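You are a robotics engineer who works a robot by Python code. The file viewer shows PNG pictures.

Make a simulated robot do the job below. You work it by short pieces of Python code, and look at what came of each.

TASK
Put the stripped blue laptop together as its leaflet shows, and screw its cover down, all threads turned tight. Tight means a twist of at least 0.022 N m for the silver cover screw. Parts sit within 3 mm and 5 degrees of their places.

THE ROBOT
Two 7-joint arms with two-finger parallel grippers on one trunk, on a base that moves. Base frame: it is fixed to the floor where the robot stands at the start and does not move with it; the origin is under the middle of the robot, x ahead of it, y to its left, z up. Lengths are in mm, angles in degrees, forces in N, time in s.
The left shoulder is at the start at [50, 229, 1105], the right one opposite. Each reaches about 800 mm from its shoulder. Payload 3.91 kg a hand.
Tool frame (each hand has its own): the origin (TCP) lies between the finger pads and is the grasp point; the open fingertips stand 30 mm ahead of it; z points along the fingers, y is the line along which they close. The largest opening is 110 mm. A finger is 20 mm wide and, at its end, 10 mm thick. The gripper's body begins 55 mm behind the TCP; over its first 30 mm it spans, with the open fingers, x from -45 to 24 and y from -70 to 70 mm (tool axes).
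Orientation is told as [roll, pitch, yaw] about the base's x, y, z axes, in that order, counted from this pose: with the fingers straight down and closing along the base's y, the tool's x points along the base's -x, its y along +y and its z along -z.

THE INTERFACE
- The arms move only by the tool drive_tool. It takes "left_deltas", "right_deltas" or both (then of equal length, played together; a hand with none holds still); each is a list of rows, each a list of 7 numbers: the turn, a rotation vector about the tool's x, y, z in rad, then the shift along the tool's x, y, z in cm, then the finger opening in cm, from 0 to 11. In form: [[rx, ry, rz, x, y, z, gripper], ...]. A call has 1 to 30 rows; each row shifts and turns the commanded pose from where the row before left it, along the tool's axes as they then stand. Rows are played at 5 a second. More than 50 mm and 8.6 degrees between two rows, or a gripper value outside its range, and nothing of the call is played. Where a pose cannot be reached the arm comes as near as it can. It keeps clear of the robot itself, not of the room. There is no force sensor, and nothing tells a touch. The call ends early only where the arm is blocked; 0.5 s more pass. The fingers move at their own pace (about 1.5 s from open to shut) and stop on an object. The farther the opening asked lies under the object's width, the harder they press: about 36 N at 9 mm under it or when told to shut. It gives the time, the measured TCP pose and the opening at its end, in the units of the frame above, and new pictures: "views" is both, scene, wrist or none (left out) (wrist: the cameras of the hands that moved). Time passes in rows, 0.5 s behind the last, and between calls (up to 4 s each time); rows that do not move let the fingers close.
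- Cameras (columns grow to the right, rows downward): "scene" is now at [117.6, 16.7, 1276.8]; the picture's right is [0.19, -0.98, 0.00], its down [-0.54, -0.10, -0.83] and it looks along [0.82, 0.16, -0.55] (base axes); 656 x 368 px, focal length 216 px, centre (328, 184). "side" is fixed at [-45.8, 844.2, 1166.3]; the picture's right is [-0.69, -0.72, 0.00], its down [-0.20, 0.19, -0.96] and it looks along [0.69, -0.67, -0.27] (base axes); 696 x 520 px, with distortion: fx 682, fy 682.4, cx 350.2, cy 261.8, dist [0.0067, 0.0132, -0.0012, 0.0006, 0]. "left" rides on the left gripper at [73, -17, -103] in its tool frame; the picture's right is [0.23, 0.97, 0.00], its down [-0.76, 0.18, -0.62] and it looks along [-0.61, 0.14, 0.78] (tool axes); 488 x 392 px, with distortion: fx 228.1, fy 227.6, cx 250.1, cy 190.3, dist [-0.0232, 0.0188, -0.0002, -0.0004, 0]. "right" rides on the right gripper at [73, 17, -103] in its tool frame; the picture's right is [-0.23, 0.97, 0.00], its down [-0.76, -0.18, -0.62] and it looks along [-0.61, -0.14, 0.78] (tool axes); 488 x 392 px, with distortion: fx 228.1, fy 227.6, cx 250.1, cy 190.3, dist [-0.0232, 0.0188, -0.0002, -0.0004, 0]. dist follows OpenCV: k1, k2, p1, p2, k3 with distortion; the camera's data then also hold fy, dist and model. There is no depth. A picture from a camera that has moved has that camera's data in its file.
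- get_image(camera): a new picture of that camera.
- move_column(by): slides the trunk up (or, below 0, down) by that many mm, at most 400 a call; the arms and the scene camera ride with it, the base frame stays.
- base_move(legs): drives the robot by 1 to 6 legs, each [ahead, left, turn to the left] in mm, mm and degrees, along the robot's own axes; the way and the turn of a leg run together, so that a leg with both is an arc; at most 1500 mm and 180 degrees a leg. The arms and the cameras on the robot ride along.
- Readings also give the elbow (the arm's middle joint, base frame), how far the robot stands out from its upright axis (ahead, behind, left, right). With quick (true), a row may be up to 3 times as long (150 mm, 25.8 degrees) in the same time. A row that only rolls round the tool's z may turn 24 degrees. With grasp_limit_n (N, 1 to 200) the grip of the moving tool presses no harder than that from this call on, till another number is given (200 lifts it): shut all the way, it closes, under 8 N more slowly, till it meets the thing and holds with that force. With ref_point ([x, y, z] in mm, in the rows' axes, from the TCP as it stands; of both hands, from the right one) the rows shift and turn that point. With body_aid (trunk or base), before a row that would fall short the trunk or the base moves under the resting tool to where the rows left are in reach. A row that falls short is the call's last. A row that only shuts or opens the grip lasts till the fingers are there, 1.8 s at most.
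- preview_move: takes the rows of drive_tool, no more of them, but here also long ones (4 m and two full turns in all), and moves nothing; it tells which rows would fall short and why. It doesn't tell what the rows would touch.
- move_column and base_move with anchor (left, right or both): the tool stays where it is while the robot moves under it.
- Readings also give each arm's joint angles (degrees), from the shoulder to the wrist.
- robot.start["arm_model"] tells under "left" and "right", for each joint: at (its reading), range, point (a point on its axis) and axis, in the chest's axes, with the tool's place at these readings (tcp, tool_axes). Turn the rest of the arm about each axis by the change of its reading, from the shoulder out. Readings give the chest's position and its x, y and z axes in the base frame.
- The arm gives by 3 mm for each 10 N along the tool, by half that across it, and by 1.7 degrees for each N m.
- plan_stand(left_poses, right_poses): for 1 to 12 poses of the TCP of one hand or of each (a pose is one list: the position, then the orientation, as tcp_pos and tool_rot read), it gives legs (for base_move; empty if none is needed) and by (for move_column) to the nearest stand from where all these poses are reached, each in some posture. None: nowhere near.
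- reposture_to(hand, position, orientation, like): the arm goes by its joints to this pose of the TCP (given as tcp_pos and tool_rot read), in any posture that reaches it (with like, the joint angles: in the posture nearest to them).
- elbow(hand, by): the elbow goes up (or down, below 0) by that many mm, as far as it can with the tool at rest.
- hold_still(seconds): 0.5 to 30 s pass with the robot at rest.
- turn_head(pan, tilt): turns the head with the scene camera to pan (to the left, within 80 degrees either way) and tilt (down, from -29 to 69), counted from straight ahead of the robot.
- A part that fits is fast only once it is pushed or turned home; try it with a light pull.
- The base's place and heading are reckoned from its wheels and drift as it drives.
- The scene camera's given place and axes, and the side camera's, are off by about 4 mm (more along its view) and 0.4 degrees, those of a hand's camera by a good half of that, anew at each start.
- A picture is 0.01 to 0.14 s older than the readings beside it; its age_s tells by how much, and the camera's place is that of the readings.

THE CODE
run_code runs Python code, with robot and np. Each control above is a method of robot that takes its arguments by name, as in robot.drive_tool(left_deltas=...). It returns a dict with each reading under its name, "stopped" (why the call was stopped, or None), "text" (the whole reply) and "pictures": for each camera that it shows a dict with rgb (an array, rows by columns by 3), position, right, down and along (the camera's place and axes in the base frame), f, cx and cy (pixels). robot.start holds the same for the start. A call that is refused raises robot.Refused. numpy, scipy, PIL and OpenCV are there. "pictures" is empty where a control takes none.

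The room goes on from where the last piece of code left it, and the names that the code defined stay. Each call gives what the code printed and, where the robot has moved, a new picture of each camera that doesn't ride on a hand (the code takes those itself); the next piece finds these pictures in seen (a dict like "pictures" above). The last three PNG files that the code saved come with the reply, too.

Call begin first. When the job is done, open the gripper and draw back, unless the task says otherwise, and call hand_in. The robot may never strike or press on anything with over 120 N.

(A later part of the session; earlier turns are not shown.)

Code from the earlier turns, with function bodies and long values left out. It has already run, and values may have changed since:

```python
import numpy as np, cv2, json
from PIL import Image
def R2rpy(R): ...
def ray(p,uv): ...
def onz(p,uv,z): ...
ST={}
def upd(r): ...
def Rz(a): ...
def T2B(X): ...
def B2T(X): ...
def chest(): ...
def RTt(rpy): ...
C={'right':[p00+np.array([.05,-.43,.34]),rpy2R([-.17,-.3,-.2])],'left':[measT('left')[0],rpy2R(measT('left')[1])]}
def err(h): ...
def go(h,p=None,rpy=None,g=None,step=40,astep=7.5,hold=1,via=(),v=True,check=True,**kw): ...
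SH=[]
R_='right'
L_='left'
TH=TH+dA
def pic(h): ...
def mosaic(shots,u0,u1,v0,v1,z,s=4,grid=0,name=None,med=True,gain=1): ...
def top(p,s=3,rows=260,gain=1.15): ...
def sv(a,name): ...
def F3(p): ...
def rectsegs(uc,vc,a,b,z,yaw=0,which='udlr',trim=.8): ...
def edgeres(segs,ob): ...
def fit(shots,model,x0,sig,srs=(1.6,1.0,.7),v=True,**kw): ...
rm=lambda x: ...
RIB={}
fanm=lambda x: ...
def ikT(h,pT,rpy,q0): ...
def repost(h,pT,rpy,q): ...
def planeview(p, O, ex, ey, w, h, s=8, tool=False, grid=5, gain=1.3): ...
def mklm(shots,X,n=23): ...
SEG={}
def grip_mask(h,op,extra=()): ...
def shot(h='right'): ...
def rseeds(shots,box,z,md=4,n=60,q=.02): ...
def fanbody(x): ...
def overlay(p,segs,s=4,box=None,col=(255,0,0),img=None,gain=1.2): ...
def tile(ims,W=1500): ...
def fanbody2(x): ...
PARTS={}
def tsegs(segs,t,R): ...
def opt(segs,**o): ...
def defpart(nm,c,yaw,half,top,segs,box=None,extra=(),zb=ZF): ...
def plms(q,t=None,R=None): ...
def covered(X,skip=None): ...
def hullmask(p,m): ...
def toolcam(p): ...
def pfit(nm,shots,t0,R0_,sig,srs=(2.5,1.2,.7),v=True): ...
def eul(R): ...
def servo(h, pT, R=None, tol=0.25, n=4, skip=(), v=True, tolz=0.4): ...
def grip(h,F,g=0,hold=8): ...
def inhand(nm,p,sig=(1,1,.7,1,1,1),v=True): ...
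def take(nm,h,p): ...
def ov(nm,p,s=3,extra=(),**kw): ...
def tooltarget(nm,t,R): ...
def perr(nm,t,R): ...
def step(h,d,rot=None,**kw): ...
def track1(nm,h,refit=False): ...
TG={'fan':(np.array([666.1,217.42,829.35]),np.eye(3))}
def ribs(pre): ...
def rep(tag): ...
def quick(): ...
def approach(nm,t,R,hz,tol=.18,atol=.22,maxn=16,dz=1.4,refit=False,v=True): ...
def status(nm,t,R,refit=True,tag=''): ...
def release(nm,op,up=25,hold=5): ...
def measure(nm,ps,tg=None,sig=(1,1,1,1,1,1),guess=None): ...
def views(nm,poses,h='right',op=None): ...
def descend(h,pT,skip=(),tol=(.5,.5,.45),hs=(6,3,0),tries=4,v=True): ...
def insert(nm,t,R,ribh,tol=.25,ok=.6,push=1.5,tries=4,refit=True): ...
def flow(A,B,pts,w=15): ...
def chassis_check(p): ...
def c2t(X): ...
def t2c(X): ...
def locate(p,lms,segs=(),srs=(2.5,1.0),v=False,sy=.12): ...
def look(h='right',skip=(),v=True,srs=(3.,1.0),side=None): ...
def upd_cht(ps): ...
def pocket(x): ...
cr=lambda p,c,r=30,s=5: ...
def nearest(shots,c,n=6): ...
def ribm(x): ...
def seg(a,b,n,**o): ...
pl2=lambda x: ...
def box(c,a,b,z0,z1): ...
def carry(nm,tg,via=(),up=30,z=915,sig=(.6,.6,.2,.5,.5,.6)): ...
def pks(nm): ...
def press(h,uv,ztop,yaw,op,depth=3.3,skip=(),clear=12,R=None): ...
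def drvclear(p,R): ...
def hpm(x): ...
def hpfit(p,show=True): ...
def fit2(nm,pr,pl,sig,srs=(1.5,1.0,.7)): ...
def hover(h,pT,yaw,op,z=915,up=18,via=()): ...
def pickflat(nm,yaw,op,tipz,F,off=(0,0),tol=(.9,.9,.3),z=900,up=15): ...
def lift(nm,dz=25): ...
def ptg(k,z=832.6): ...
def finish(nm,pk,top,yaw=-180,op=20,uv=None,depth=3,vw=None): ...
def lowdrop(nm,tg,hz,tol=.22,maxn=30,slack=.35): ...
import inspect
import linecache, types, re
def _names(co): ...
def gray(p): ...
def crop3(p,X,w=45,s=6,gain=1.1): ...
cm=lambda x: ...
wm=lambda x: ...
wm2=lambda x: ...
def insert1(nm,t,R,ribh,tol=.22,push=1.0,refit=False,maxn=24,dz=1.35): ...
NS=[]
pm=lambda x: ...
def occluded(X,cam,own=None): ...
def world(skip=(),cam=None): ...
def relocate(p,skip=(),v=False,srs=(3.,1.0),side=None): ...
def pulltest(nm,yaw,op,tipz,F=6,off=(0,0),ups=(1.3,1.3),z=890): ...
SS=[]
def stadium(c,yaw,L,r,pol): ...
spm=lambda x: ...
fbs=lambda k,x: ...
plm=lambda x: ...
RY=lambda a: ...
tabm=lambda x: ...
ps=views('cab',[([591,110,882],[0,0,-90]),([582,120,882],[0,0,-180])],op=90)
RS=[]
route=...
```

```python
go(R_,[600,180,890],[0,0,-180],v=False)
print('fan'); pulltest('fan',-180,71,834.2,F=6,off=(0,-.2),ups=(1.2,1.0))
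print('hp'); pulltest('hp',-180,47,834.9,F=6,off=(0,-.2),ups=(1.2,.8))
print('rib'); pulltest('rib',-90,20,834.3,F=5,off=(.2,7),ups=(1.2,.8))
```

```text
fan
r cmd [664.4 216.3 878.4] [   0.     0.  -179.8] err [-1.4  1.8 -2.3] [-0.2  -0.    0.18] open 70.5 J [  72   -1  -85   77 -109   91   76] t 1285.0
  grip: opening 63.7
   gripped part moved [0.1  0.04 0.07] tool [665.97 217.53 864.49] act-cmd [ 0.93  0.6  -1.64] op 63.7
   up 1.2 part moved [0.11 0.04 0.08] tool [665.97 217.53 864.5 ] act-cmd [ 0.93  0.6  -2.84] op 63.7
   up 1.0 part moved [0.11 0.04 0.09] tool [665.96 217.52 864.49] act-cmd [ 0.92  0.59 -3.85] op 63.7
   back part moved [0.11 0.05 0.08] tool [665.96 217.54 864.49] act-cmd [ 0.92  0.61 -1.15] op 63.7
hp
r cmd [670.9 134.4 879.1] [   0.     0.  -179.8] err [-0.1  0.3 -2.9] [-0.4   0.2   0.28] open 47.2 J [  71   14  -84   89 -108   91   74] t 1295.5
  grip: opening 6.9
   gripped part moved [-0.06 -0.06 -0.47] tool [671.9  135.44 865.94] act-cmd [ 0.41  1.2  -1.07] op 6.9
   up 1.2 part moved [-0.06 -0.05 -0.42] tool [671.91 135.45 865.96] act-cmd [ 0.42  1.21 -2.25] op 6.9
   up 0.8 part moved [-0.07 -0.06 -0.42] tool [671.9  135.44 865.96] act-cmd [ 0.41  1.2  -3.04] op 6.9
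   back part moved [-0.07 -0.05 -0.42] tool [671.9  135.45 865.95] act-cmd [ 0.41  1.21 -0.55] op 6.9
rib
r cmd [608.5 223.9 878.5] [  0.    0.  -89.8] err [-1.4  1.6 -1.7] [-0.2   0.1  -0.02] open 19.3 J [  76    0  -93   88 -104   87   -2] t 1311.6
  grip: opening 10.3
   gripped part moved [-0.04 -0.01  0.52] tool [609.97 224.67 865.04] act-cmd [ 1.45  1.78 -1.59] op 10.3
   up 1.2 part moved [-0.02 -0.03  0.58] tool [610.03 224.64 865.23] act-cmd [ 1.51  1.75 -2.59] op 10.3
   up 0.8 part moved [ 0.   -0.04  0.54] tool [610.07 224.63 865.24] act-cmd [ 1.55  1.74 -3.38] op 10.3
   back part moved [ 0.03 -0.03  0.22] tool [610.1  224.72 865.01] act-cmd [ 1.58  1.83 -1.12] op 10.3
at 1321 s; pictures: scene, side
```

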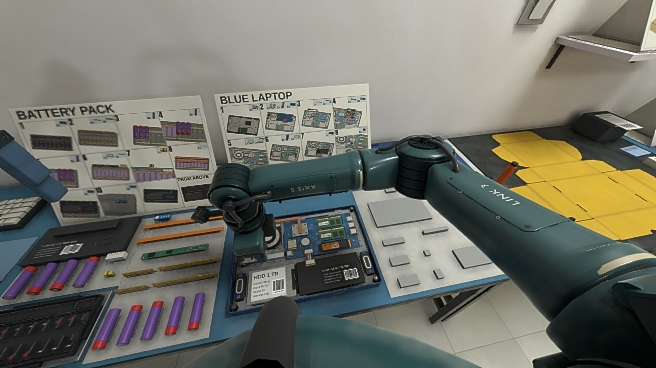

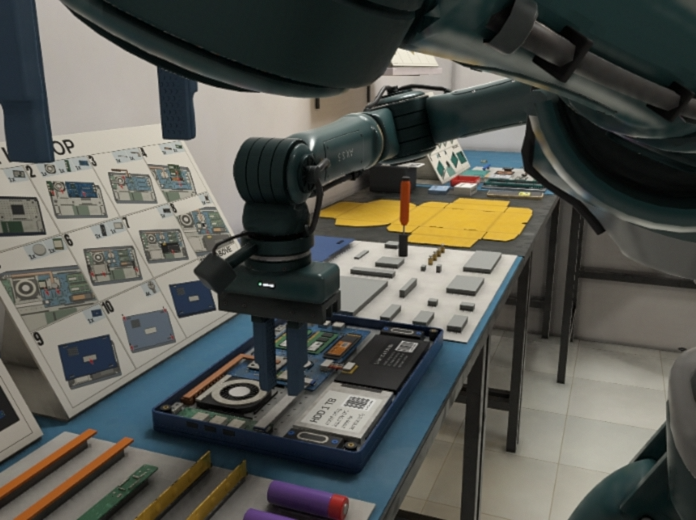

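```python
ims=[crop3(RS[3],[512,-18,842],34,7,1.7),crop3(RS[7],[712,-18,842],34,7,1.7),crop3(RS[13],[712,284,842],34,7,1.7),crop3(RS[19],[512,284,842],34,7,1.7),crop3(RS[20],[610,292,838],34,7,1.7),crop3(RS[21],[720,130,838],34,7,1.7),crop3(RS[22],[504,130,842],34,7,1.7),crop3(RS[15],[714,284,840],34,7,1.7),crop3(RS[5],[714,-18,840],34,7,1.7)]
sv(tile(ims),'a.png'); print(RIB.keys()); print([ (np.round(s[0],1).tolist(),np.round(s[1],1).tolist()) for s in SEG['ch'] if s[0][2]>838][:12])
sv(tile([top(SH[i],1.5,rows=392) for i in [SH.index(SS[0]) if False else [k for k,p_ in enumerate(SH) if p_ is SS[1]][0]]]+[top(SS[3],1.5,rows=392),top(SS[6],1.5,rows=392)]),'b.png')
```

```text
dict_keys(['mb_u', 'mb_d', 'mb_l', 'mb_r', 'fan_u', 'fan_d', 'fan_l', 'fan_r', 'io_u', 'io_d', 'io_l', 'io_r', 'hd_u', 'hd_d', 'hd_l', 'hd_r', 'ba_u', 'ba_d', 'ba_l', 'ba_r', 'sl_u', 'sl_d', 'sl_l', 'sl_r', 'sr_u', 'sr_d', 'sr_l', 'sr_r', 'pad', 'p1', 'p2', 'p3', 'p4', 'q1', 'q2'])
[([712.8, 281.0, 842.3], [712.8, 281.6, 842.3]), ([712.2, 283.0, 842.3], [711.7, 283.4, 842.3]), ([710.4, 284.0, 842.3], [709.8, 284.0, 842.3]), ([708.4, 283.4, 842.3], [707.9, 283.0, 842.3]), ([707.4, 281.6, 842.3], [707.4, 281.0, 842.3]), ([707.9, 279.6, 842.3], [708.4, 279.2, 842.3]), ([709.8, 278.6, 842.3], [710.4, 278.6, 842.3]), ([711.7, 279.2, 842.3], [712.2, 279.6, 842.3]), ([712.8, -14.5, 842.5], [712.8, -13.8, 842.5]), ([712.2, -12.4, 842.5], [711.8, -11.9, 842.5]), ([710.3, -11.3, 842.5], [709.7, -11.3, 842.5]), ([708.2, -11.9, 842.5], [707.8, -12.4, 842.5])]
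at 1321 s; pictures: a.png, b.png
```

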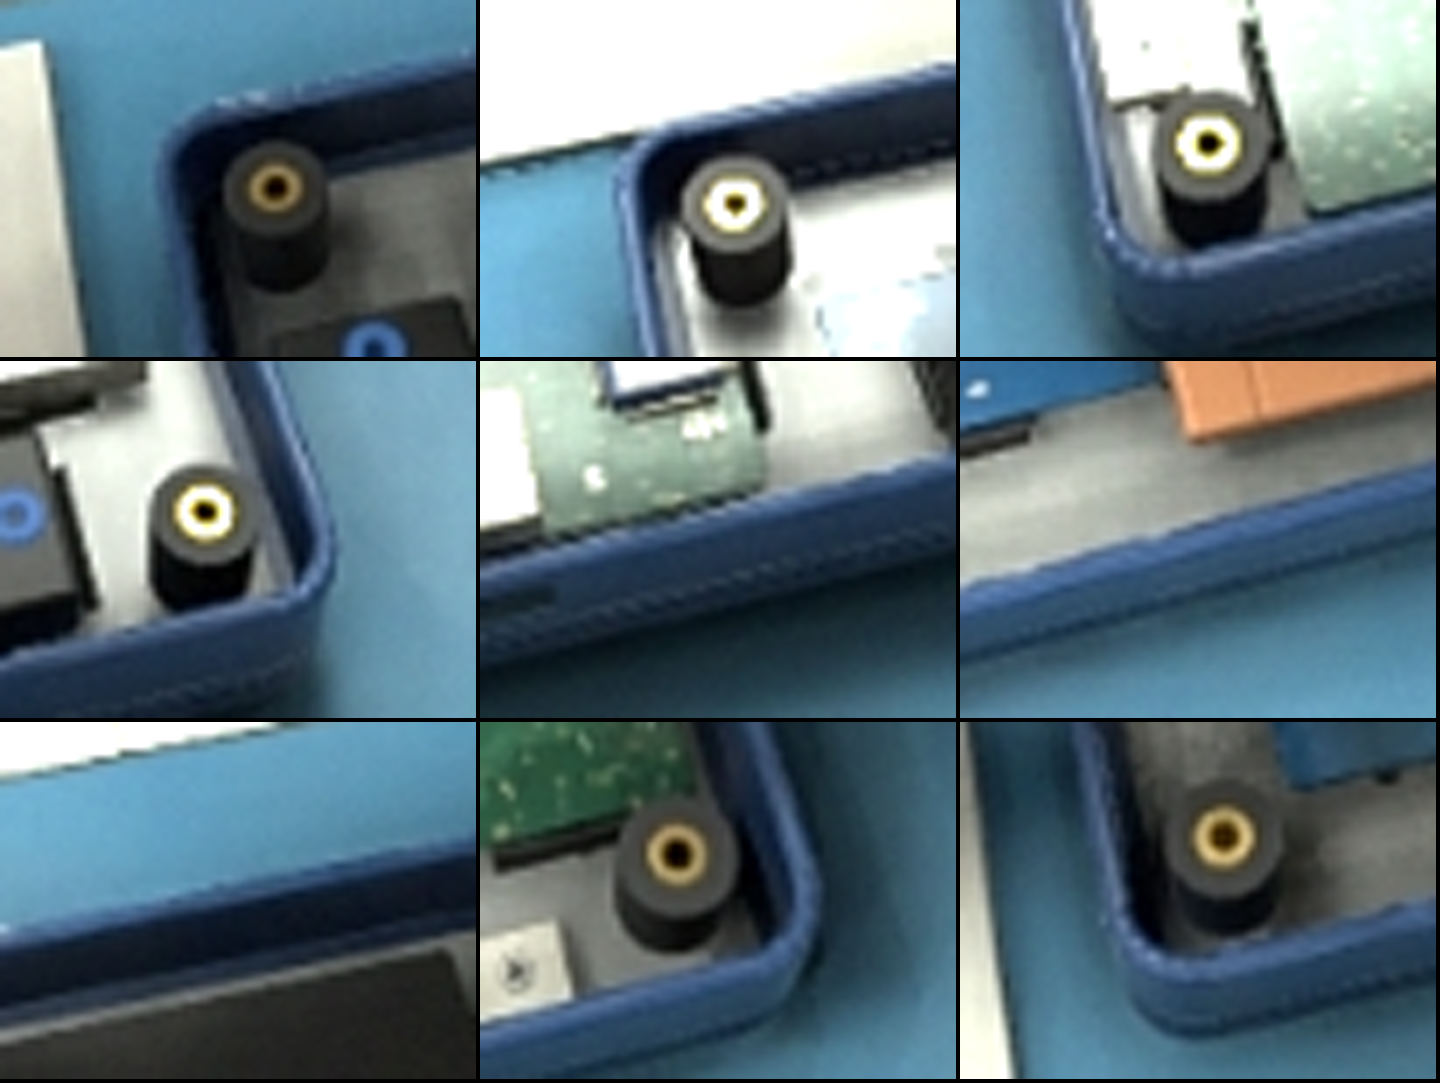

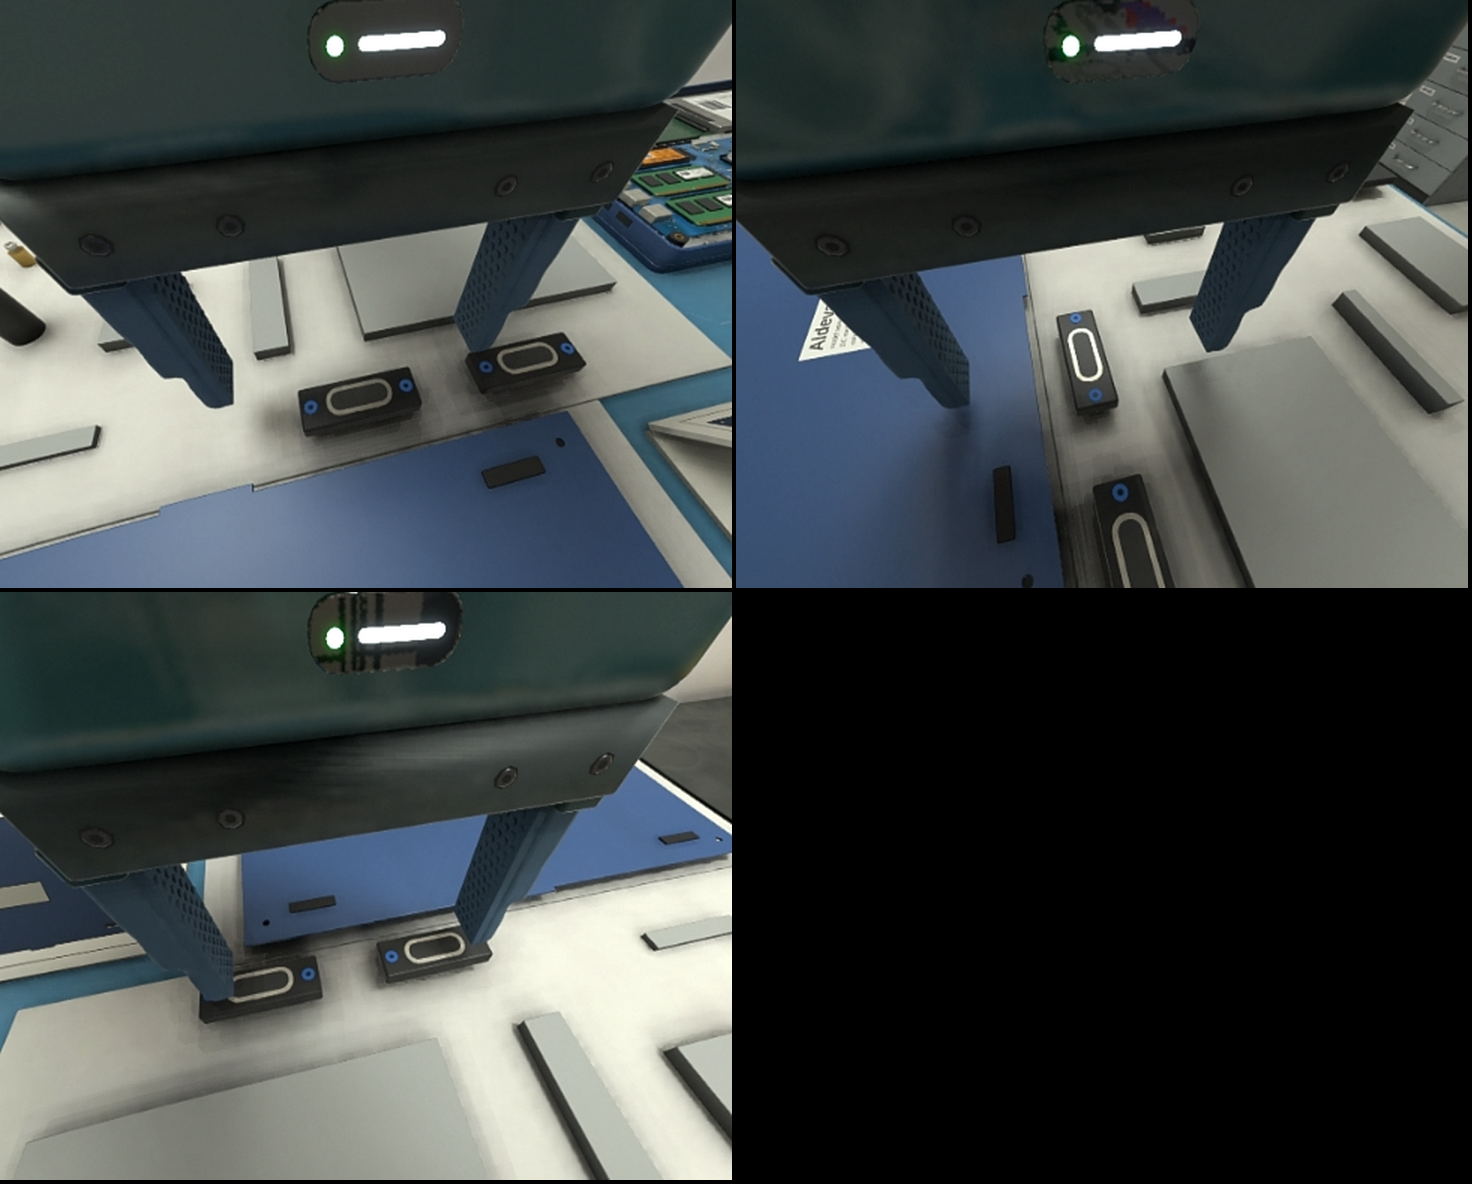

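```python
go(R_,[600,100,960],[0,0,-90],g=100,v=False,via=[([*C[R_][0][:2],930],None)])
go(R_,[520,-120,1010],[0,0,-90],v=False)
HS=[]
for pan,tilt in [(-20,69),(-75,60),(-40,30)]:
    r=upd(robot.turn_head(pan=pan,tilt=tilt)); HS.append(r['pictures']['scene'])
sv(tile([cv2.resize(p_['rgb'],None,fx=1.5,fy=1.5,interpolation=cv2.INTER_CUBIC) for p_ in HS],W=1000),'a.png')
sd_=robot.get_image(camera='side')['pictures']['side']
sv(cv2.resize(np.clip(sd_['rgb'][150:,330:]*1.5,0,255).astype(np.uint8),None,fx=3,fy=3,interpolation=cv2.INTER_CUBIC),'b.png')
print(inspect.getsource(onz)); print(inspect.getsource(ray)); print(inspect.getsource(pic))
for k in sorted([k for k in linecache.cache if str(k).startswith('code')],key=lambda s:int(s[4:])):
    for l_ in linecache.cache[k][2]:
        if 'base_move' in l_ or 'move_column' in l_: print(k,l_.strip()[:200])
```

```text
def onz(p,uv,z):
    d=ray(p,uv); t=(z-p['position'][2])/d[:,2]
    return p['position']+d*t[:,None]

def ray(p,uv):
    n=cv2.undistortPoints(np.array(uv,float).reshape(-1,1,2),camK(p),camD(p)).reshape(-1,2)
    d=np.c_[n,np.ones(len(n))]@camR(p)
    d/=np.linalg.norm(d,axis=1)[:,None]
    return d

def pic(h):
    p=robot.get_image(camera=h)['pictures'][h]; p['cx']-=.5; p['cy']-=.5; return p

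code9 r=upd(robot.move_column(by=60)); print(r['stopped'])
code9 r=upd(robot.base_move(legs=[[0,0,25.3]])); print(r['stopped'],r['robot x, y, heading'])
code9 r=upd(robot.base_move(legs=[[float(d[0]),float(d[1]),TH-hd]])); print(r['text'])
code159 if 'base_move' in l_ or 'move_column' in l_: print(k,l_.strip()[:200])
at 1329 s; pictures: scene, side, a.png, b.png
```

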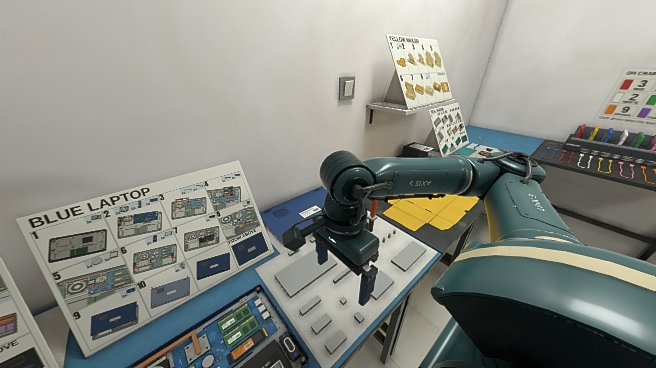

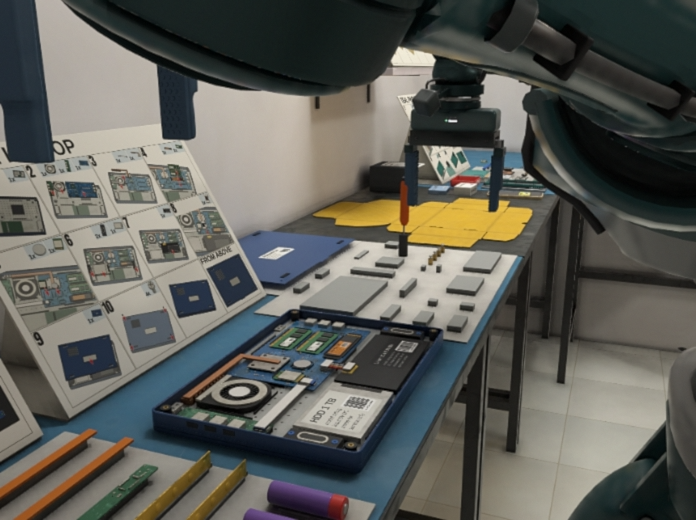

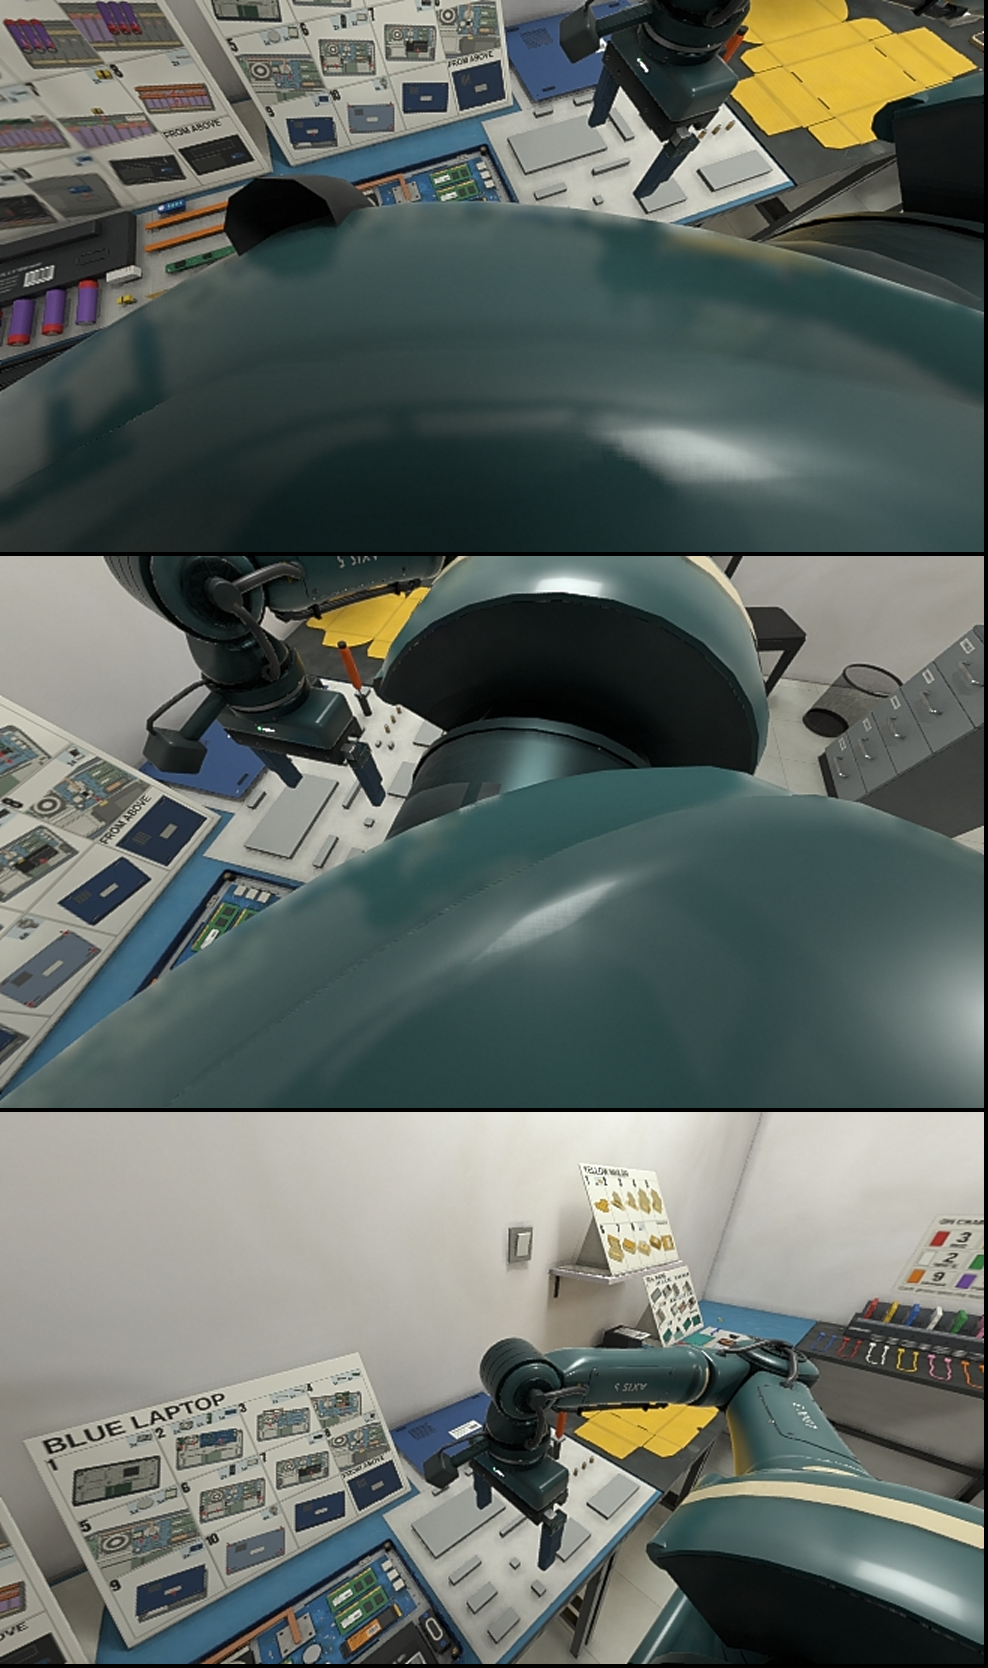

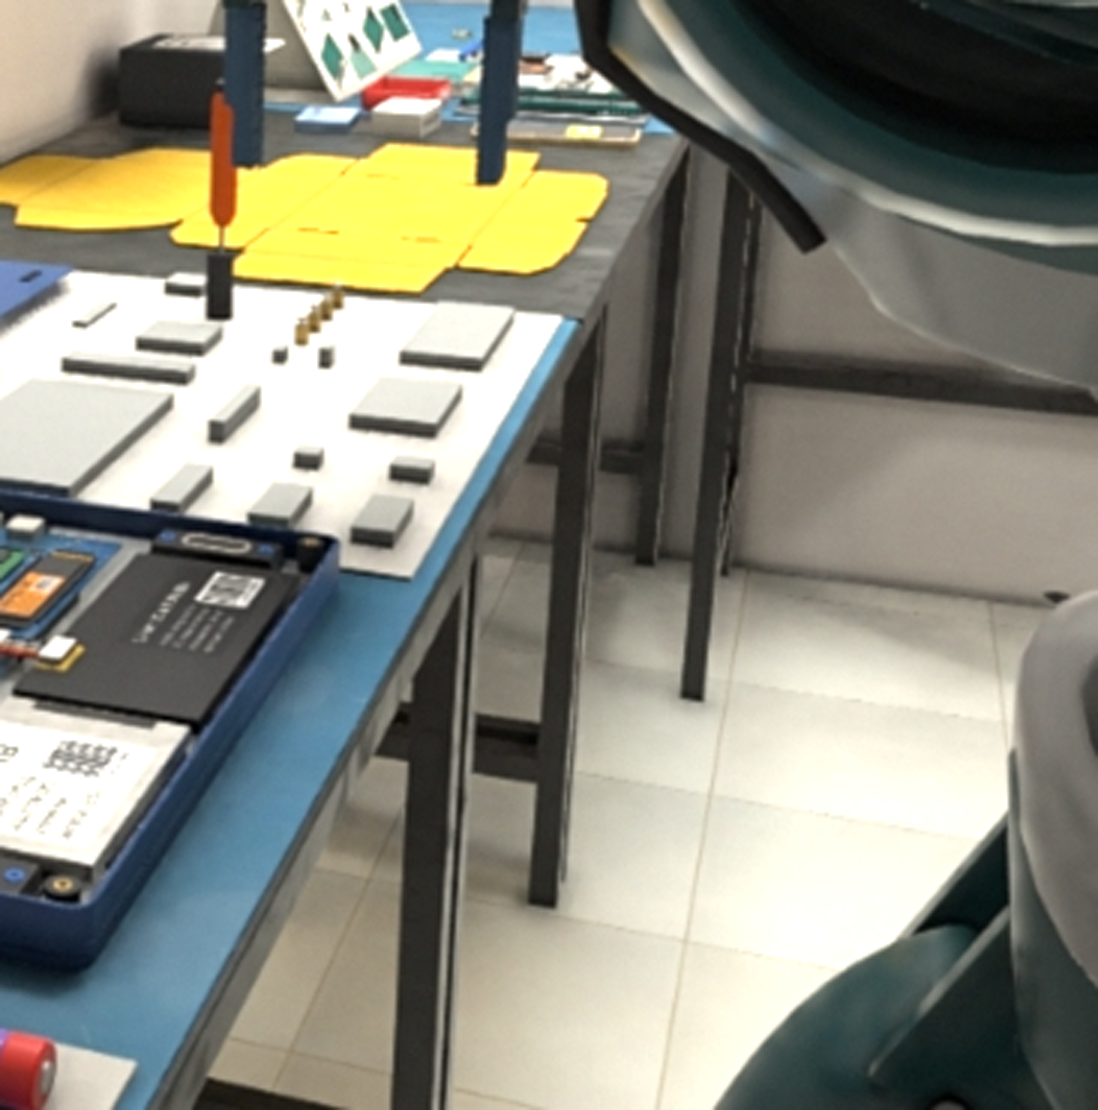

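```python
upd(robot.turn_head(pan=-25,tilt=45))
BS=[]
for pp,rp in [([490,-150,960],[0,0,-180]),([430,-260,960],[0,0,-180]),([400,-280,960],[0,0,-225]),([400,-280,960],[0,0,-135]),([400,-280,960],[0,0,-90]),([400,-280,960],[0,0,-50])]:
    try: go(R_,pp,rp,hold=2); BS.append(shot(R_))
    except RuntimeError as ex: print(pp,rp,str(ex)[:150])
sv(tile([top(p_,1.5,gain=1.3) for p_ in BS]),'a.png')
sv(tile([mosaic(BS,-150,650,-800,500,z_,.55,grid=100,gain=1.3) for z_ in (0,250)]),'b.png')
```

```text
[490, -150, 960] [0, 0, -180] right hand would fall short: row 9, 12 (row 9: joint 4 at its end (1 is at the shoulder); short by 4.0 mm and 4.0 degrees; the last pose is in reach w
[430, -260, 960] [0, 0, -180] right hand would fall short: row 4, 6 (row 4: joint 4 at its end (1 is at the shoulder); short by 8.0 mm and 4.0 degrees; the last pose is in reach wi
[400, -280, 960] [0, 0, -225] right hand would fall short: row 4, 6, 9 (row 4: joint 4 at its end (1 is at the shoulder); short by 6.0 mm and 3.0 degrees; the last pose is in reach
[400, -280, 960] [0, 0, -135] right hand would fall short: row 2, 3, 4 (row 2: joint 4 at its end (1 is at the shoulder); short by 18.0 mm and 4.0 degrees; the last pose is in reac
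[400, -280, 960] [0, 0, -90] right hand would fall short: row 2, 3, 4, 5, 6 (row 2: joint 4 at its end (1 is at the shoulder); short by 28.0 mm and 0.0 degrees; the last pose is i
[400, -280, 960] [0, 0, -50] right hand would fall short: row 2, 3, 4, 5, 6 (row 2: joint 4 at its end (1 is at the shoulder); short by 28.0 mm and 5.0 degrees; the last pose is i
Traceback (most recent call last):
  File "code160", line 6, in <module>
    sv(tile([top(p_,1.5,gain=1.3) for p_ in BS]),'a.png')
       ~~~~^^^^^^^^^^^^^^^^^^^^^^^^^^^^^^^^^^^^^
  File "code38", line 38, in tile
    out=np.zeros((sum(max(i.shape[0] for i in r)+4 for r in rows),Wm,3),np.uint8); y=0
                  ~~~^^^^^^^^^^^^^^^^^^^^^^^^^^^^^^^^^^^^^^^^^^^^
  File "code38", line 38, in <genexpr>
    out=np.zeros((sum(max(i.shape[0] for i in r)+4 for r in rows),Wm,3),np.uint8); y=0
                      ~~~^^^^^^^^^^^^^^^^^^^^^^^
ValueError: max() iterable argument is empty
at 1330 s; pictures: scene, side
```

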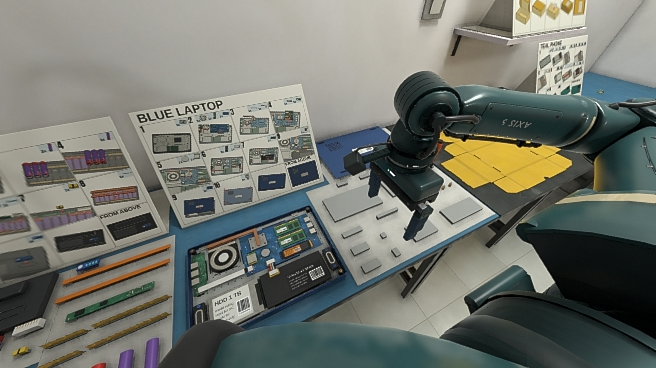

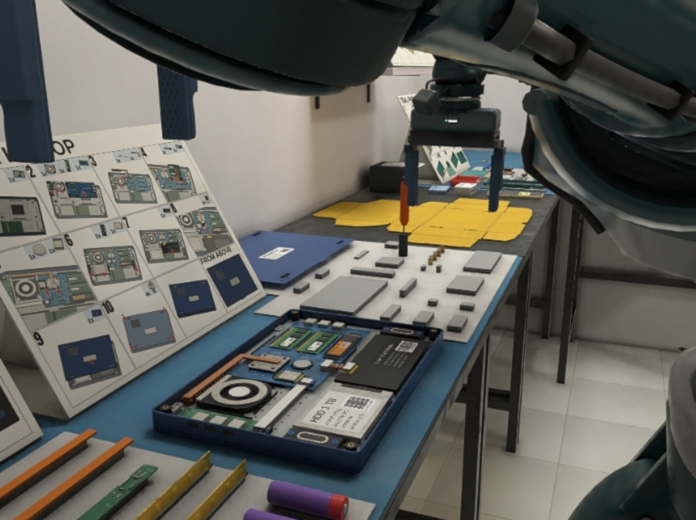

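```python
go(R_,[540,-250,990],[0,0,-90],v=False)
for pp,rp in [([500,-300,960],[0,0,-135]),([440,-380,950],[0,0,-180]),([400,-400,950],[0,0,-225]),([380,-420,950],[0,0,-265]),([380,-420,950],[0,0,-180]),([380,-420,950],[0,0,-100]),([380,-420,950],[0,0,-60])]:
    try: go(R_,pp,rp,hold=2); BS.append(shot(R_))
    except RuntimeError as ex: print(pp,rp,str(ex)[:150])
sv(tile([top(p_,1.5,gain=1.3) for p_ in BS]),'a.png')
sv(tile([mosaic(BS,-150,650,-800,500,z_,.55,grid=100,gain=1.3) for z_ in (0,250)]),'b.png')
```

```text
r cmd [ 500. -300.  960.] [   0.    0. -135.] err [0.4 1.  1.1] [-0.21  0.21  0.17] open 100.4 J [ 73 106 -78 128 -89  84 -22] t 1333.2
r cmd [ 440. -380.  950.] [  0.   0. 180.] err [1.3 2.9 1.1] [-0.6   0.   -0.23] open 100.4 J [ 76 120 -86 123 -89  79   3] t 1334.8
r cmd [ 400. -400.  950.] [  0.   0. 135.] err [-0.3  1.8  2.9] [-0.42  0.   -0.23] open 100.4 J [ 77 128 -89 122 -89  78  40] t 1336.7
r cmd [ 380. -420.  950.] [ 0.  0. 95.] err [0.  0.9 2.9] [-0.32  0.17 -0.03] open 100.4 J [ 76 131 -89 120 -87  77  73] t 1338.4
r cmd [ 380. -420.  950.] [   0.    0. -180.] err [-0.1  0.8  1.9] [-0.3   0.2  -0.03] open 100.4 J [ 76 130 -89 119 -87  77 -12] t 1341.3
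r cmd [ 380. -420.  950.] [   0.    0. -100.] err [-0.5  1.4  2.8] [-0.49  0.09 -0.33] open 100.4 J [ 78 130 -90 120 -88  78 -91] t 1344.0
r cmd [ 380. -420.  950.] [  0.   0. -60.] err [-0.8  2.7  0.7] [-0.35 -0.2  -0.23] open 100.4 J [  80  130  -92  120  -89   78 -131] t 1345.7
at 1346 s; pictures: scene, side, a.png, b.png
```

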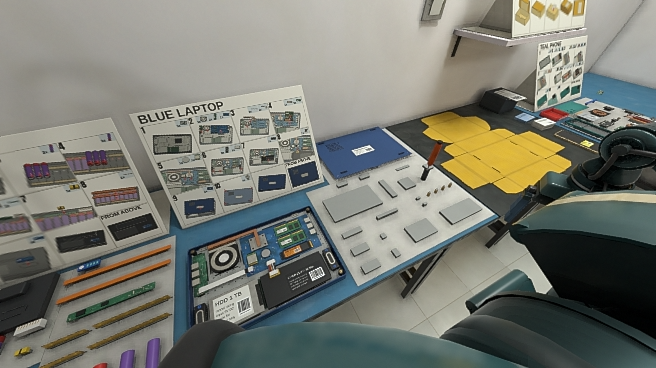

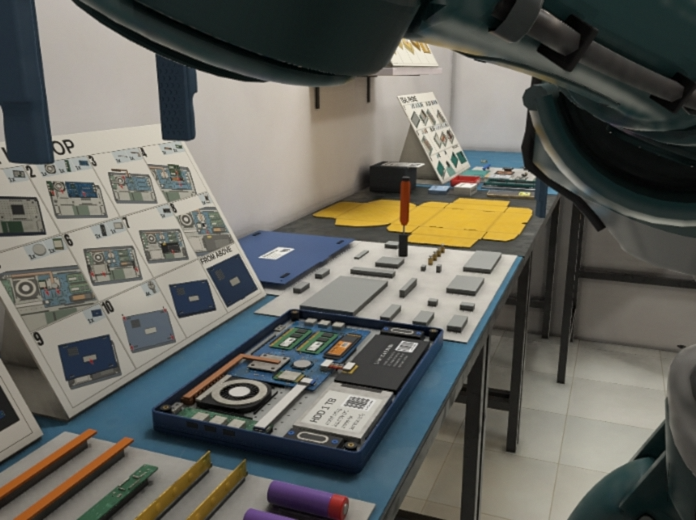

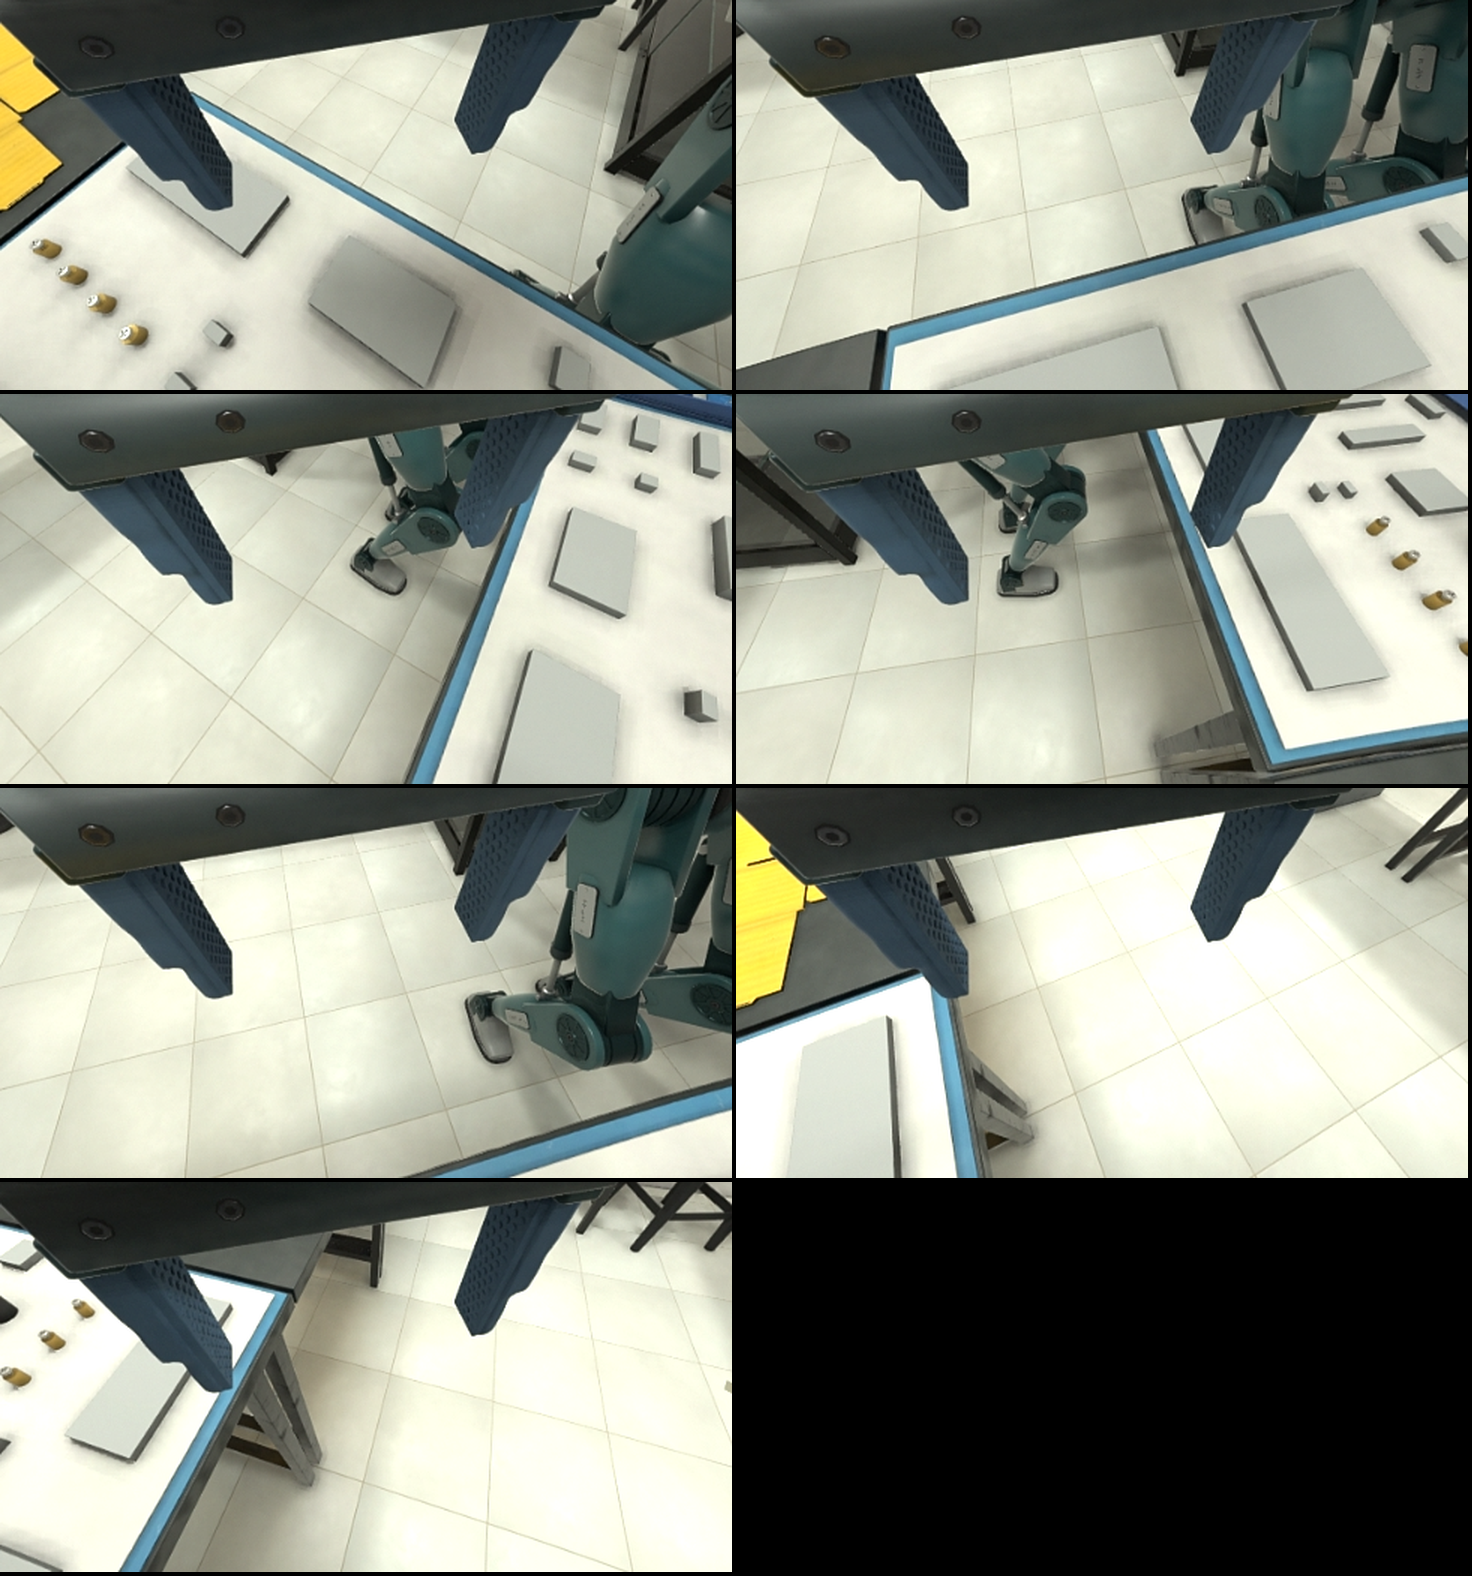

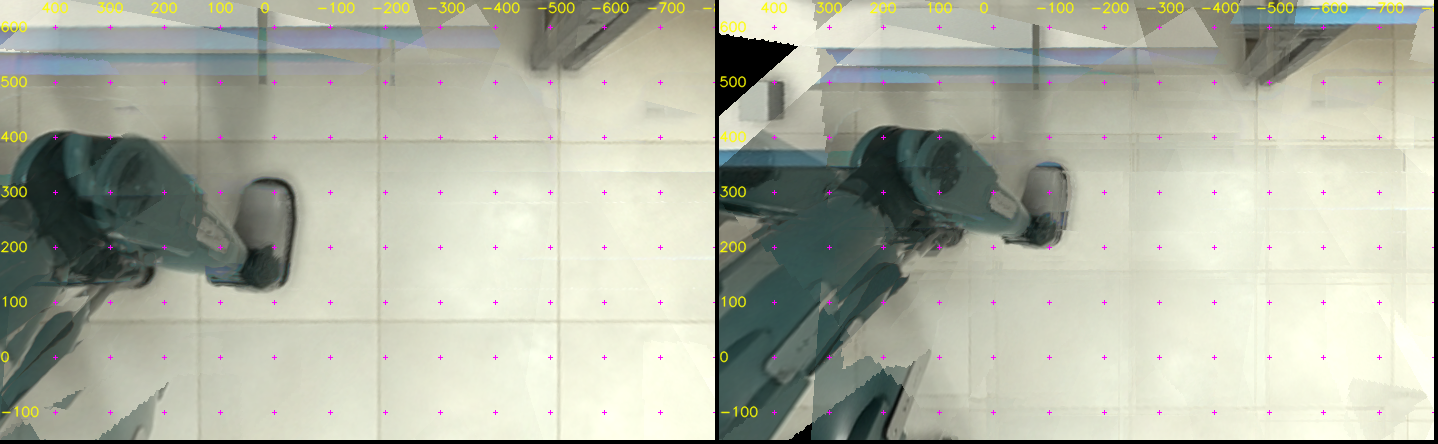

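```python
sd_['cx']-=.5; sd_['cy']-=.5
for uv in [(667,400),(664,440),(600,485),(575,515)]:
    d=ray(sd_,[uv])[0]; o=B2T(sd_['position']); d=B2T(d); print(uv,[(o+d*(v_-o[1])/d[1]).round(0).tolist() for v_ in (260,140)])
rimm=lambda x:opt([s for w,hn in(('ud',0),('lr',1)) for s in rectsegs(x[0],x[1],x[2],x[3],x[4],x[5],w,trim=12)],pol=1)
def split(S,L=25):
    out=[]
    for s in S:
        n=max(1,int(np.linalg.norm(s[1]-s[0])/L)); P=np.linspace(s[0],s[1],n+1); out+=[(P[i],P[i+1])+tuple(s[2:]) for i in range(n)]
    return out
xr=fit(RS+NS,lambda x:split(rimm(x)),[612.2,133.55,109,159,842.2,0],[1,1,1,1,1,.2],srs=(1.5,1,.6),v='rim outer')
xi=fit(RS+NS,lambda x:split([(s[0],s[1],-s[2],dict(pol=1)) for s in rimm(x)]),[612.2,133.55,107,157,842.2,0],[1,1,1,1,1,.2],srs=(1.5,1,.6),v='rim inner')
sv(tile([overlay(RS[i],rimm(xr)+opt(rimm(xi),col=(0,255,0)),3,box=(0,488,0,230),gain=1.5) for i in (3,12)]),'a.png')
for k in ['LEAF']: pass
print(robot.plan_stand(left_poses=[[*T2B([805,-203,860]),*R2rpy(RTt([0,0,0]))]],right_poses=[[*T2B([805,-411,860]),*R2rpy(RTt([0,0,-180]))]])['text'])
```

```text
(667, 400) [[263.0, 260.0, 926.0], [250.0, 140.0, 870.0]]
(664, 440) [[262.0, 260.0, 892.0], [248.0, 140.0, 829.0]]
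(600, 485) [[303.0, 260.0, 843.0], [299.0, 140.0, 768.0]]
(575, 515) [[320.0, 260.0, 810.0], [319.0, 140.0, 728.0]]
rim outer [612.79 133.22 107.36 157.36 843.49   0.07] sd [0.02 0.02 0.03 0.02 0.04 0.01] n 1425 med 0.26
Traceback (most recent call last):
  File "code162", line 11, in <module>
    xi=fit(RS+NS,lambda x:split([(s[0],s[1],-s[2],dict(pol=1)) for s in rimm(x)]),[612.2,133.55,107,157,842.2,0],[1,1,1,1,1,.2],srs=(1.5,1,.6),v='rim inner')
  File "code25", line 56, in fit
    s=least_squares(lambda y:np.r_[edgeres(model(y),ob)/.2,(y-x0)/sig],x,loss='soft_l1',x_scale=sig); x=s.x
  File "code25", line 56, in <lambda>
    s=least_squares(lambda y:np.r_[edgeres(model(y),ob)/.2,(y-x0)/sig],x,loss='soft_l1',x_scale=sig); x=s.x
                                   ~~~~~~~^^^^^^^^^^^^^
  File "code25", line 48, in edgeres
    A=np.array([s[0] for s in segs])[k];T=np.array([s[1]-s[0] for s in segs])[k]
      ~~~~~~~~~~~~~~~~~~~~~~~~~~~~~~^^^
IndexError: index 32 is out of bounds for axis 0 with size 32
at 1346 s; pictures: none, as the robot has not moved
```

```python
def split(S,n=8):
    out=[]
    for s in S:
        P=np.linspace(s[0],s[1],n+1); out+=[(P[i],P[i+1])+tuple(s[2:]) for i in range(n)]
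    return out
for zs in (1,.01):
    xr=fit(RS+NS,lambda x:split(rimm(x)),[612.2,133.55,108.5,158.5,842.3,0],[1,1,1,1,zs,.2],srs=(1.2,.8,.6),v='rim outer')
    xi=fit(RS+NS,lambda x:split([(s[0],s[1],-s[2],dict(pol=1)) for s in rimm(x)]),[612.2,133.55,106.5,156.5,842.3,0],[1,1,1,1,zs,.2],srs=(1.2,.8,.6),v='rim inner')
sv(tile([overlay(RS[i],rimm(xr)+opt(rimm(xi),col=(0,255,0)),3,box=(0,488,0,230),gain=1.5) for i in (3,12,20)]),'a.png')
print(robot.plan_stand(left_poses=[[*T2B([805,-203,860]).tolist(),*R2rpy(RTt([0,0,0])).tolist()]],right_poses=[[*T2B([805,-411,860]).tolist(),*R2rpy(RTt([0,0,-180])).tolist()]])['text'])
```

```text
rim outer [612.38 133.22 106.93 157.39 843.34   0.09] sd [0.02 0.02 0.03 0.02 0.04 0.01] n 1357 med 0.25
rim inner [612.65 133.57 106.67 155.33 839.81  -0.01] sd [0.02 0.04 0.04 0.04 0.17 0.01] n 473 med 0.2
rim outer [612.32 133.19 107.19 157.54 842.76   0.09] sd [0.01 0.02 0.03 0.02 0.05 0.01] n 1363 med 0.22
rim inner [612.73 133.98 107.13 155.79 842.3    0.04] sd [0.03 0.03 0.02 0.03 0.01 0.01] n 453 med 0.21
legs: [[75.0, -375.0, 0.0]]
by: -100.0
at 1346 s; pictures: scene, side
```

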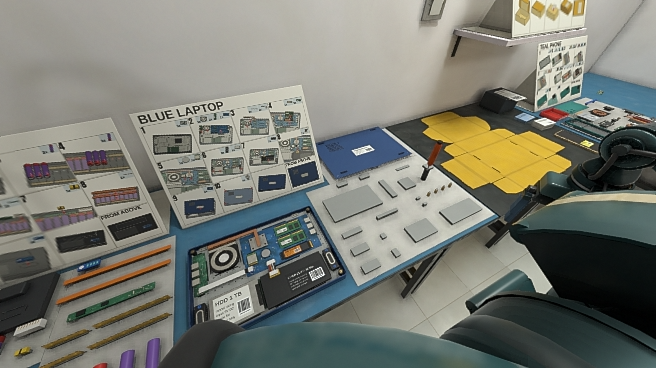

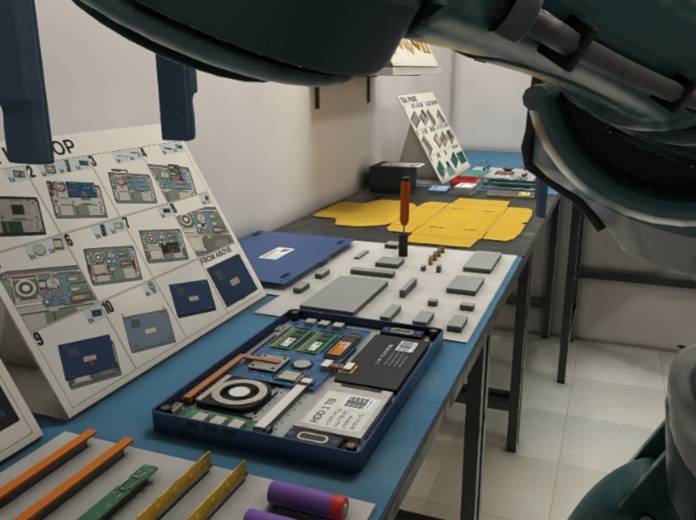

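```python
OFF=np.zeros(3)
def T2B(X): return np.array(X,float)@Rz(TH).T+OFF
def B2T(X): return (np.array(X,float)-OFF)@Rz(TH)
def basepose():
    x_,y_,hd=ST['robot x, y, heading']; return B2T([x_,y_,0]),hd-TH
def chestT():
    c,Cc=chest(); return B2T(c),np.degrees(np.arctan2(Cc[1,0],Cc[0,0]))-TH
def basego(u,v,psi):
    b,ps_=basepose(); d=Rz(-ps_)@(np.array([u,v,0.])-b); dp=psi-ps_
    if abs(dp)>.01:   # the way and the turn run together: an arc
        a=np.radians(dp); V=np.array([[np.sin(a),-(1-np.cos(a))],[1-np.cos(a),np.sin(a)]])/a; d=np.linalg.solve(V,d[:2])
    c0,y0=chestT(); r=upd(robot.base_move(legs=[[float(d[0]),float(d[1]),float(dp)]])); print('stopped',r['stopped']); upd(robot.hold_still(seconds=1))
    b1,ps1=basepose(); c1,y1=chestT(); Rr=Rz(ps1-ps_); print('base',b1.round(1),round(ps1,2),'chest',c1.round(1),round(y1,2))
    for h in (R_,L_):
        C[h]=[b1+Rr@(C[h][0]-b),Rr@C[h][1]]; print(h,C[h][0].round(1),[np.round(a_,2) for a_ in err(h)])
    return r
L_='left'
go(R_,[580,-60,1070],[0,0,-90],via=[([400,-400,1050],[0,0,-90]),([540,-300,1070],None)])
print(basepose(),err(R_),err(L_))
r=basego(275,-170,-5)
upd(robot.turn_head(pan=-5,tilt=42))
```

```text
r cmd [ 580.  -60. 1070.] [  0.   0. -90.] err [ 0.7 -0.8  0.9] [-0.3   0.   -0.13] open 100.4 J [ 92  53 -73 125 -78 105 -17] t 1349.7
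(array([231.26, 139.14,   0.  ]), -0.23000000000000043) (array([ 0.72, -0.8 ,  0.9 ]), array([-0.3 ,  0.  , -0.13])) (array([ 1.23, -0.31, -0.4 ]), array([ 0.  ,  0.1 , -0.03]))
stopped None
base [ 273.9 -172.9    0. ] -5.03 chest [ 275.4 -170.8 1167.7] -5.24
right [ 604.7 -400.5 1070. ] [array([ 1.6 ,  3.21, -1.8 ]), array([-0.3 ,  0.03, -0.13])]
left [ 649.1  127.6 1150. ] [array([ 3.74,  1.49, -1.  ]), array([-0.2 ,  0.02, -0.33])]
at 1355 s; pictures: scene, side
```

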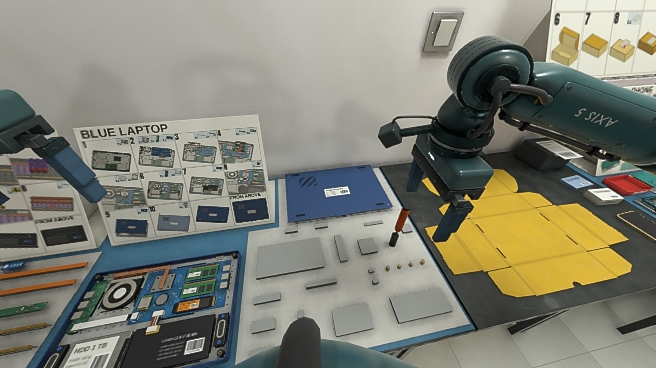

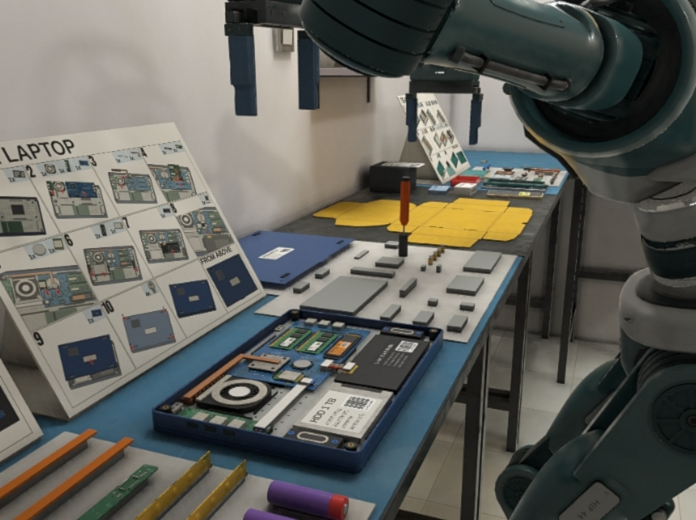

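```python
go(L_,[620,130,940],[0,0,0],hold=2,step=25)
go(R_,[580,-300,1060],[0,0,-90],v=False); go(R_,[590,-200,930],[0,0,-90],hold=2,step=25)
pl=shot(L_); pl['hmask']=pl['mask']; pr=shot(R_); pr['hmask']=pr['mask']
sv(tile([overlay(pl,SEG['ch']+tsegs(PARTS['fan']['segs'],PARTS['fan']['t'],PARTS['fan']['R']),2,box=(0,488,0,260)),overlay(pr,SEG['foam'],2,box=(0,488,0,260))]),'a.png')
relocate(pl,v=True,srs=(8,3,1))
```

```text
l cmd [620. 130. 940.] [ 0.  0. -0.] err [ 2.7  2.3 -0.1] [ 0.1  -0.   -0.43] open 110.1 J [ 83  84 -92 131  84 -84  52] t 1357.7
r cmd [ 590. -200.  930.] [  0.   0. -90.] err [ 2.9  2.3 -2. ] [-0.2   0.   -0.13] open 100.4 J [ 83  16 -93 116 -98  89   5] t 1361.5
  loc ch [623.12 132.43 939.56] -prior [-0.07  0.   -0.38] [-0.01  0.14 -0.21] sd [0.08 0.07 0.04] n (101, 453) med 0.55
at 1362 s; pictures: scene, side, a.png
```

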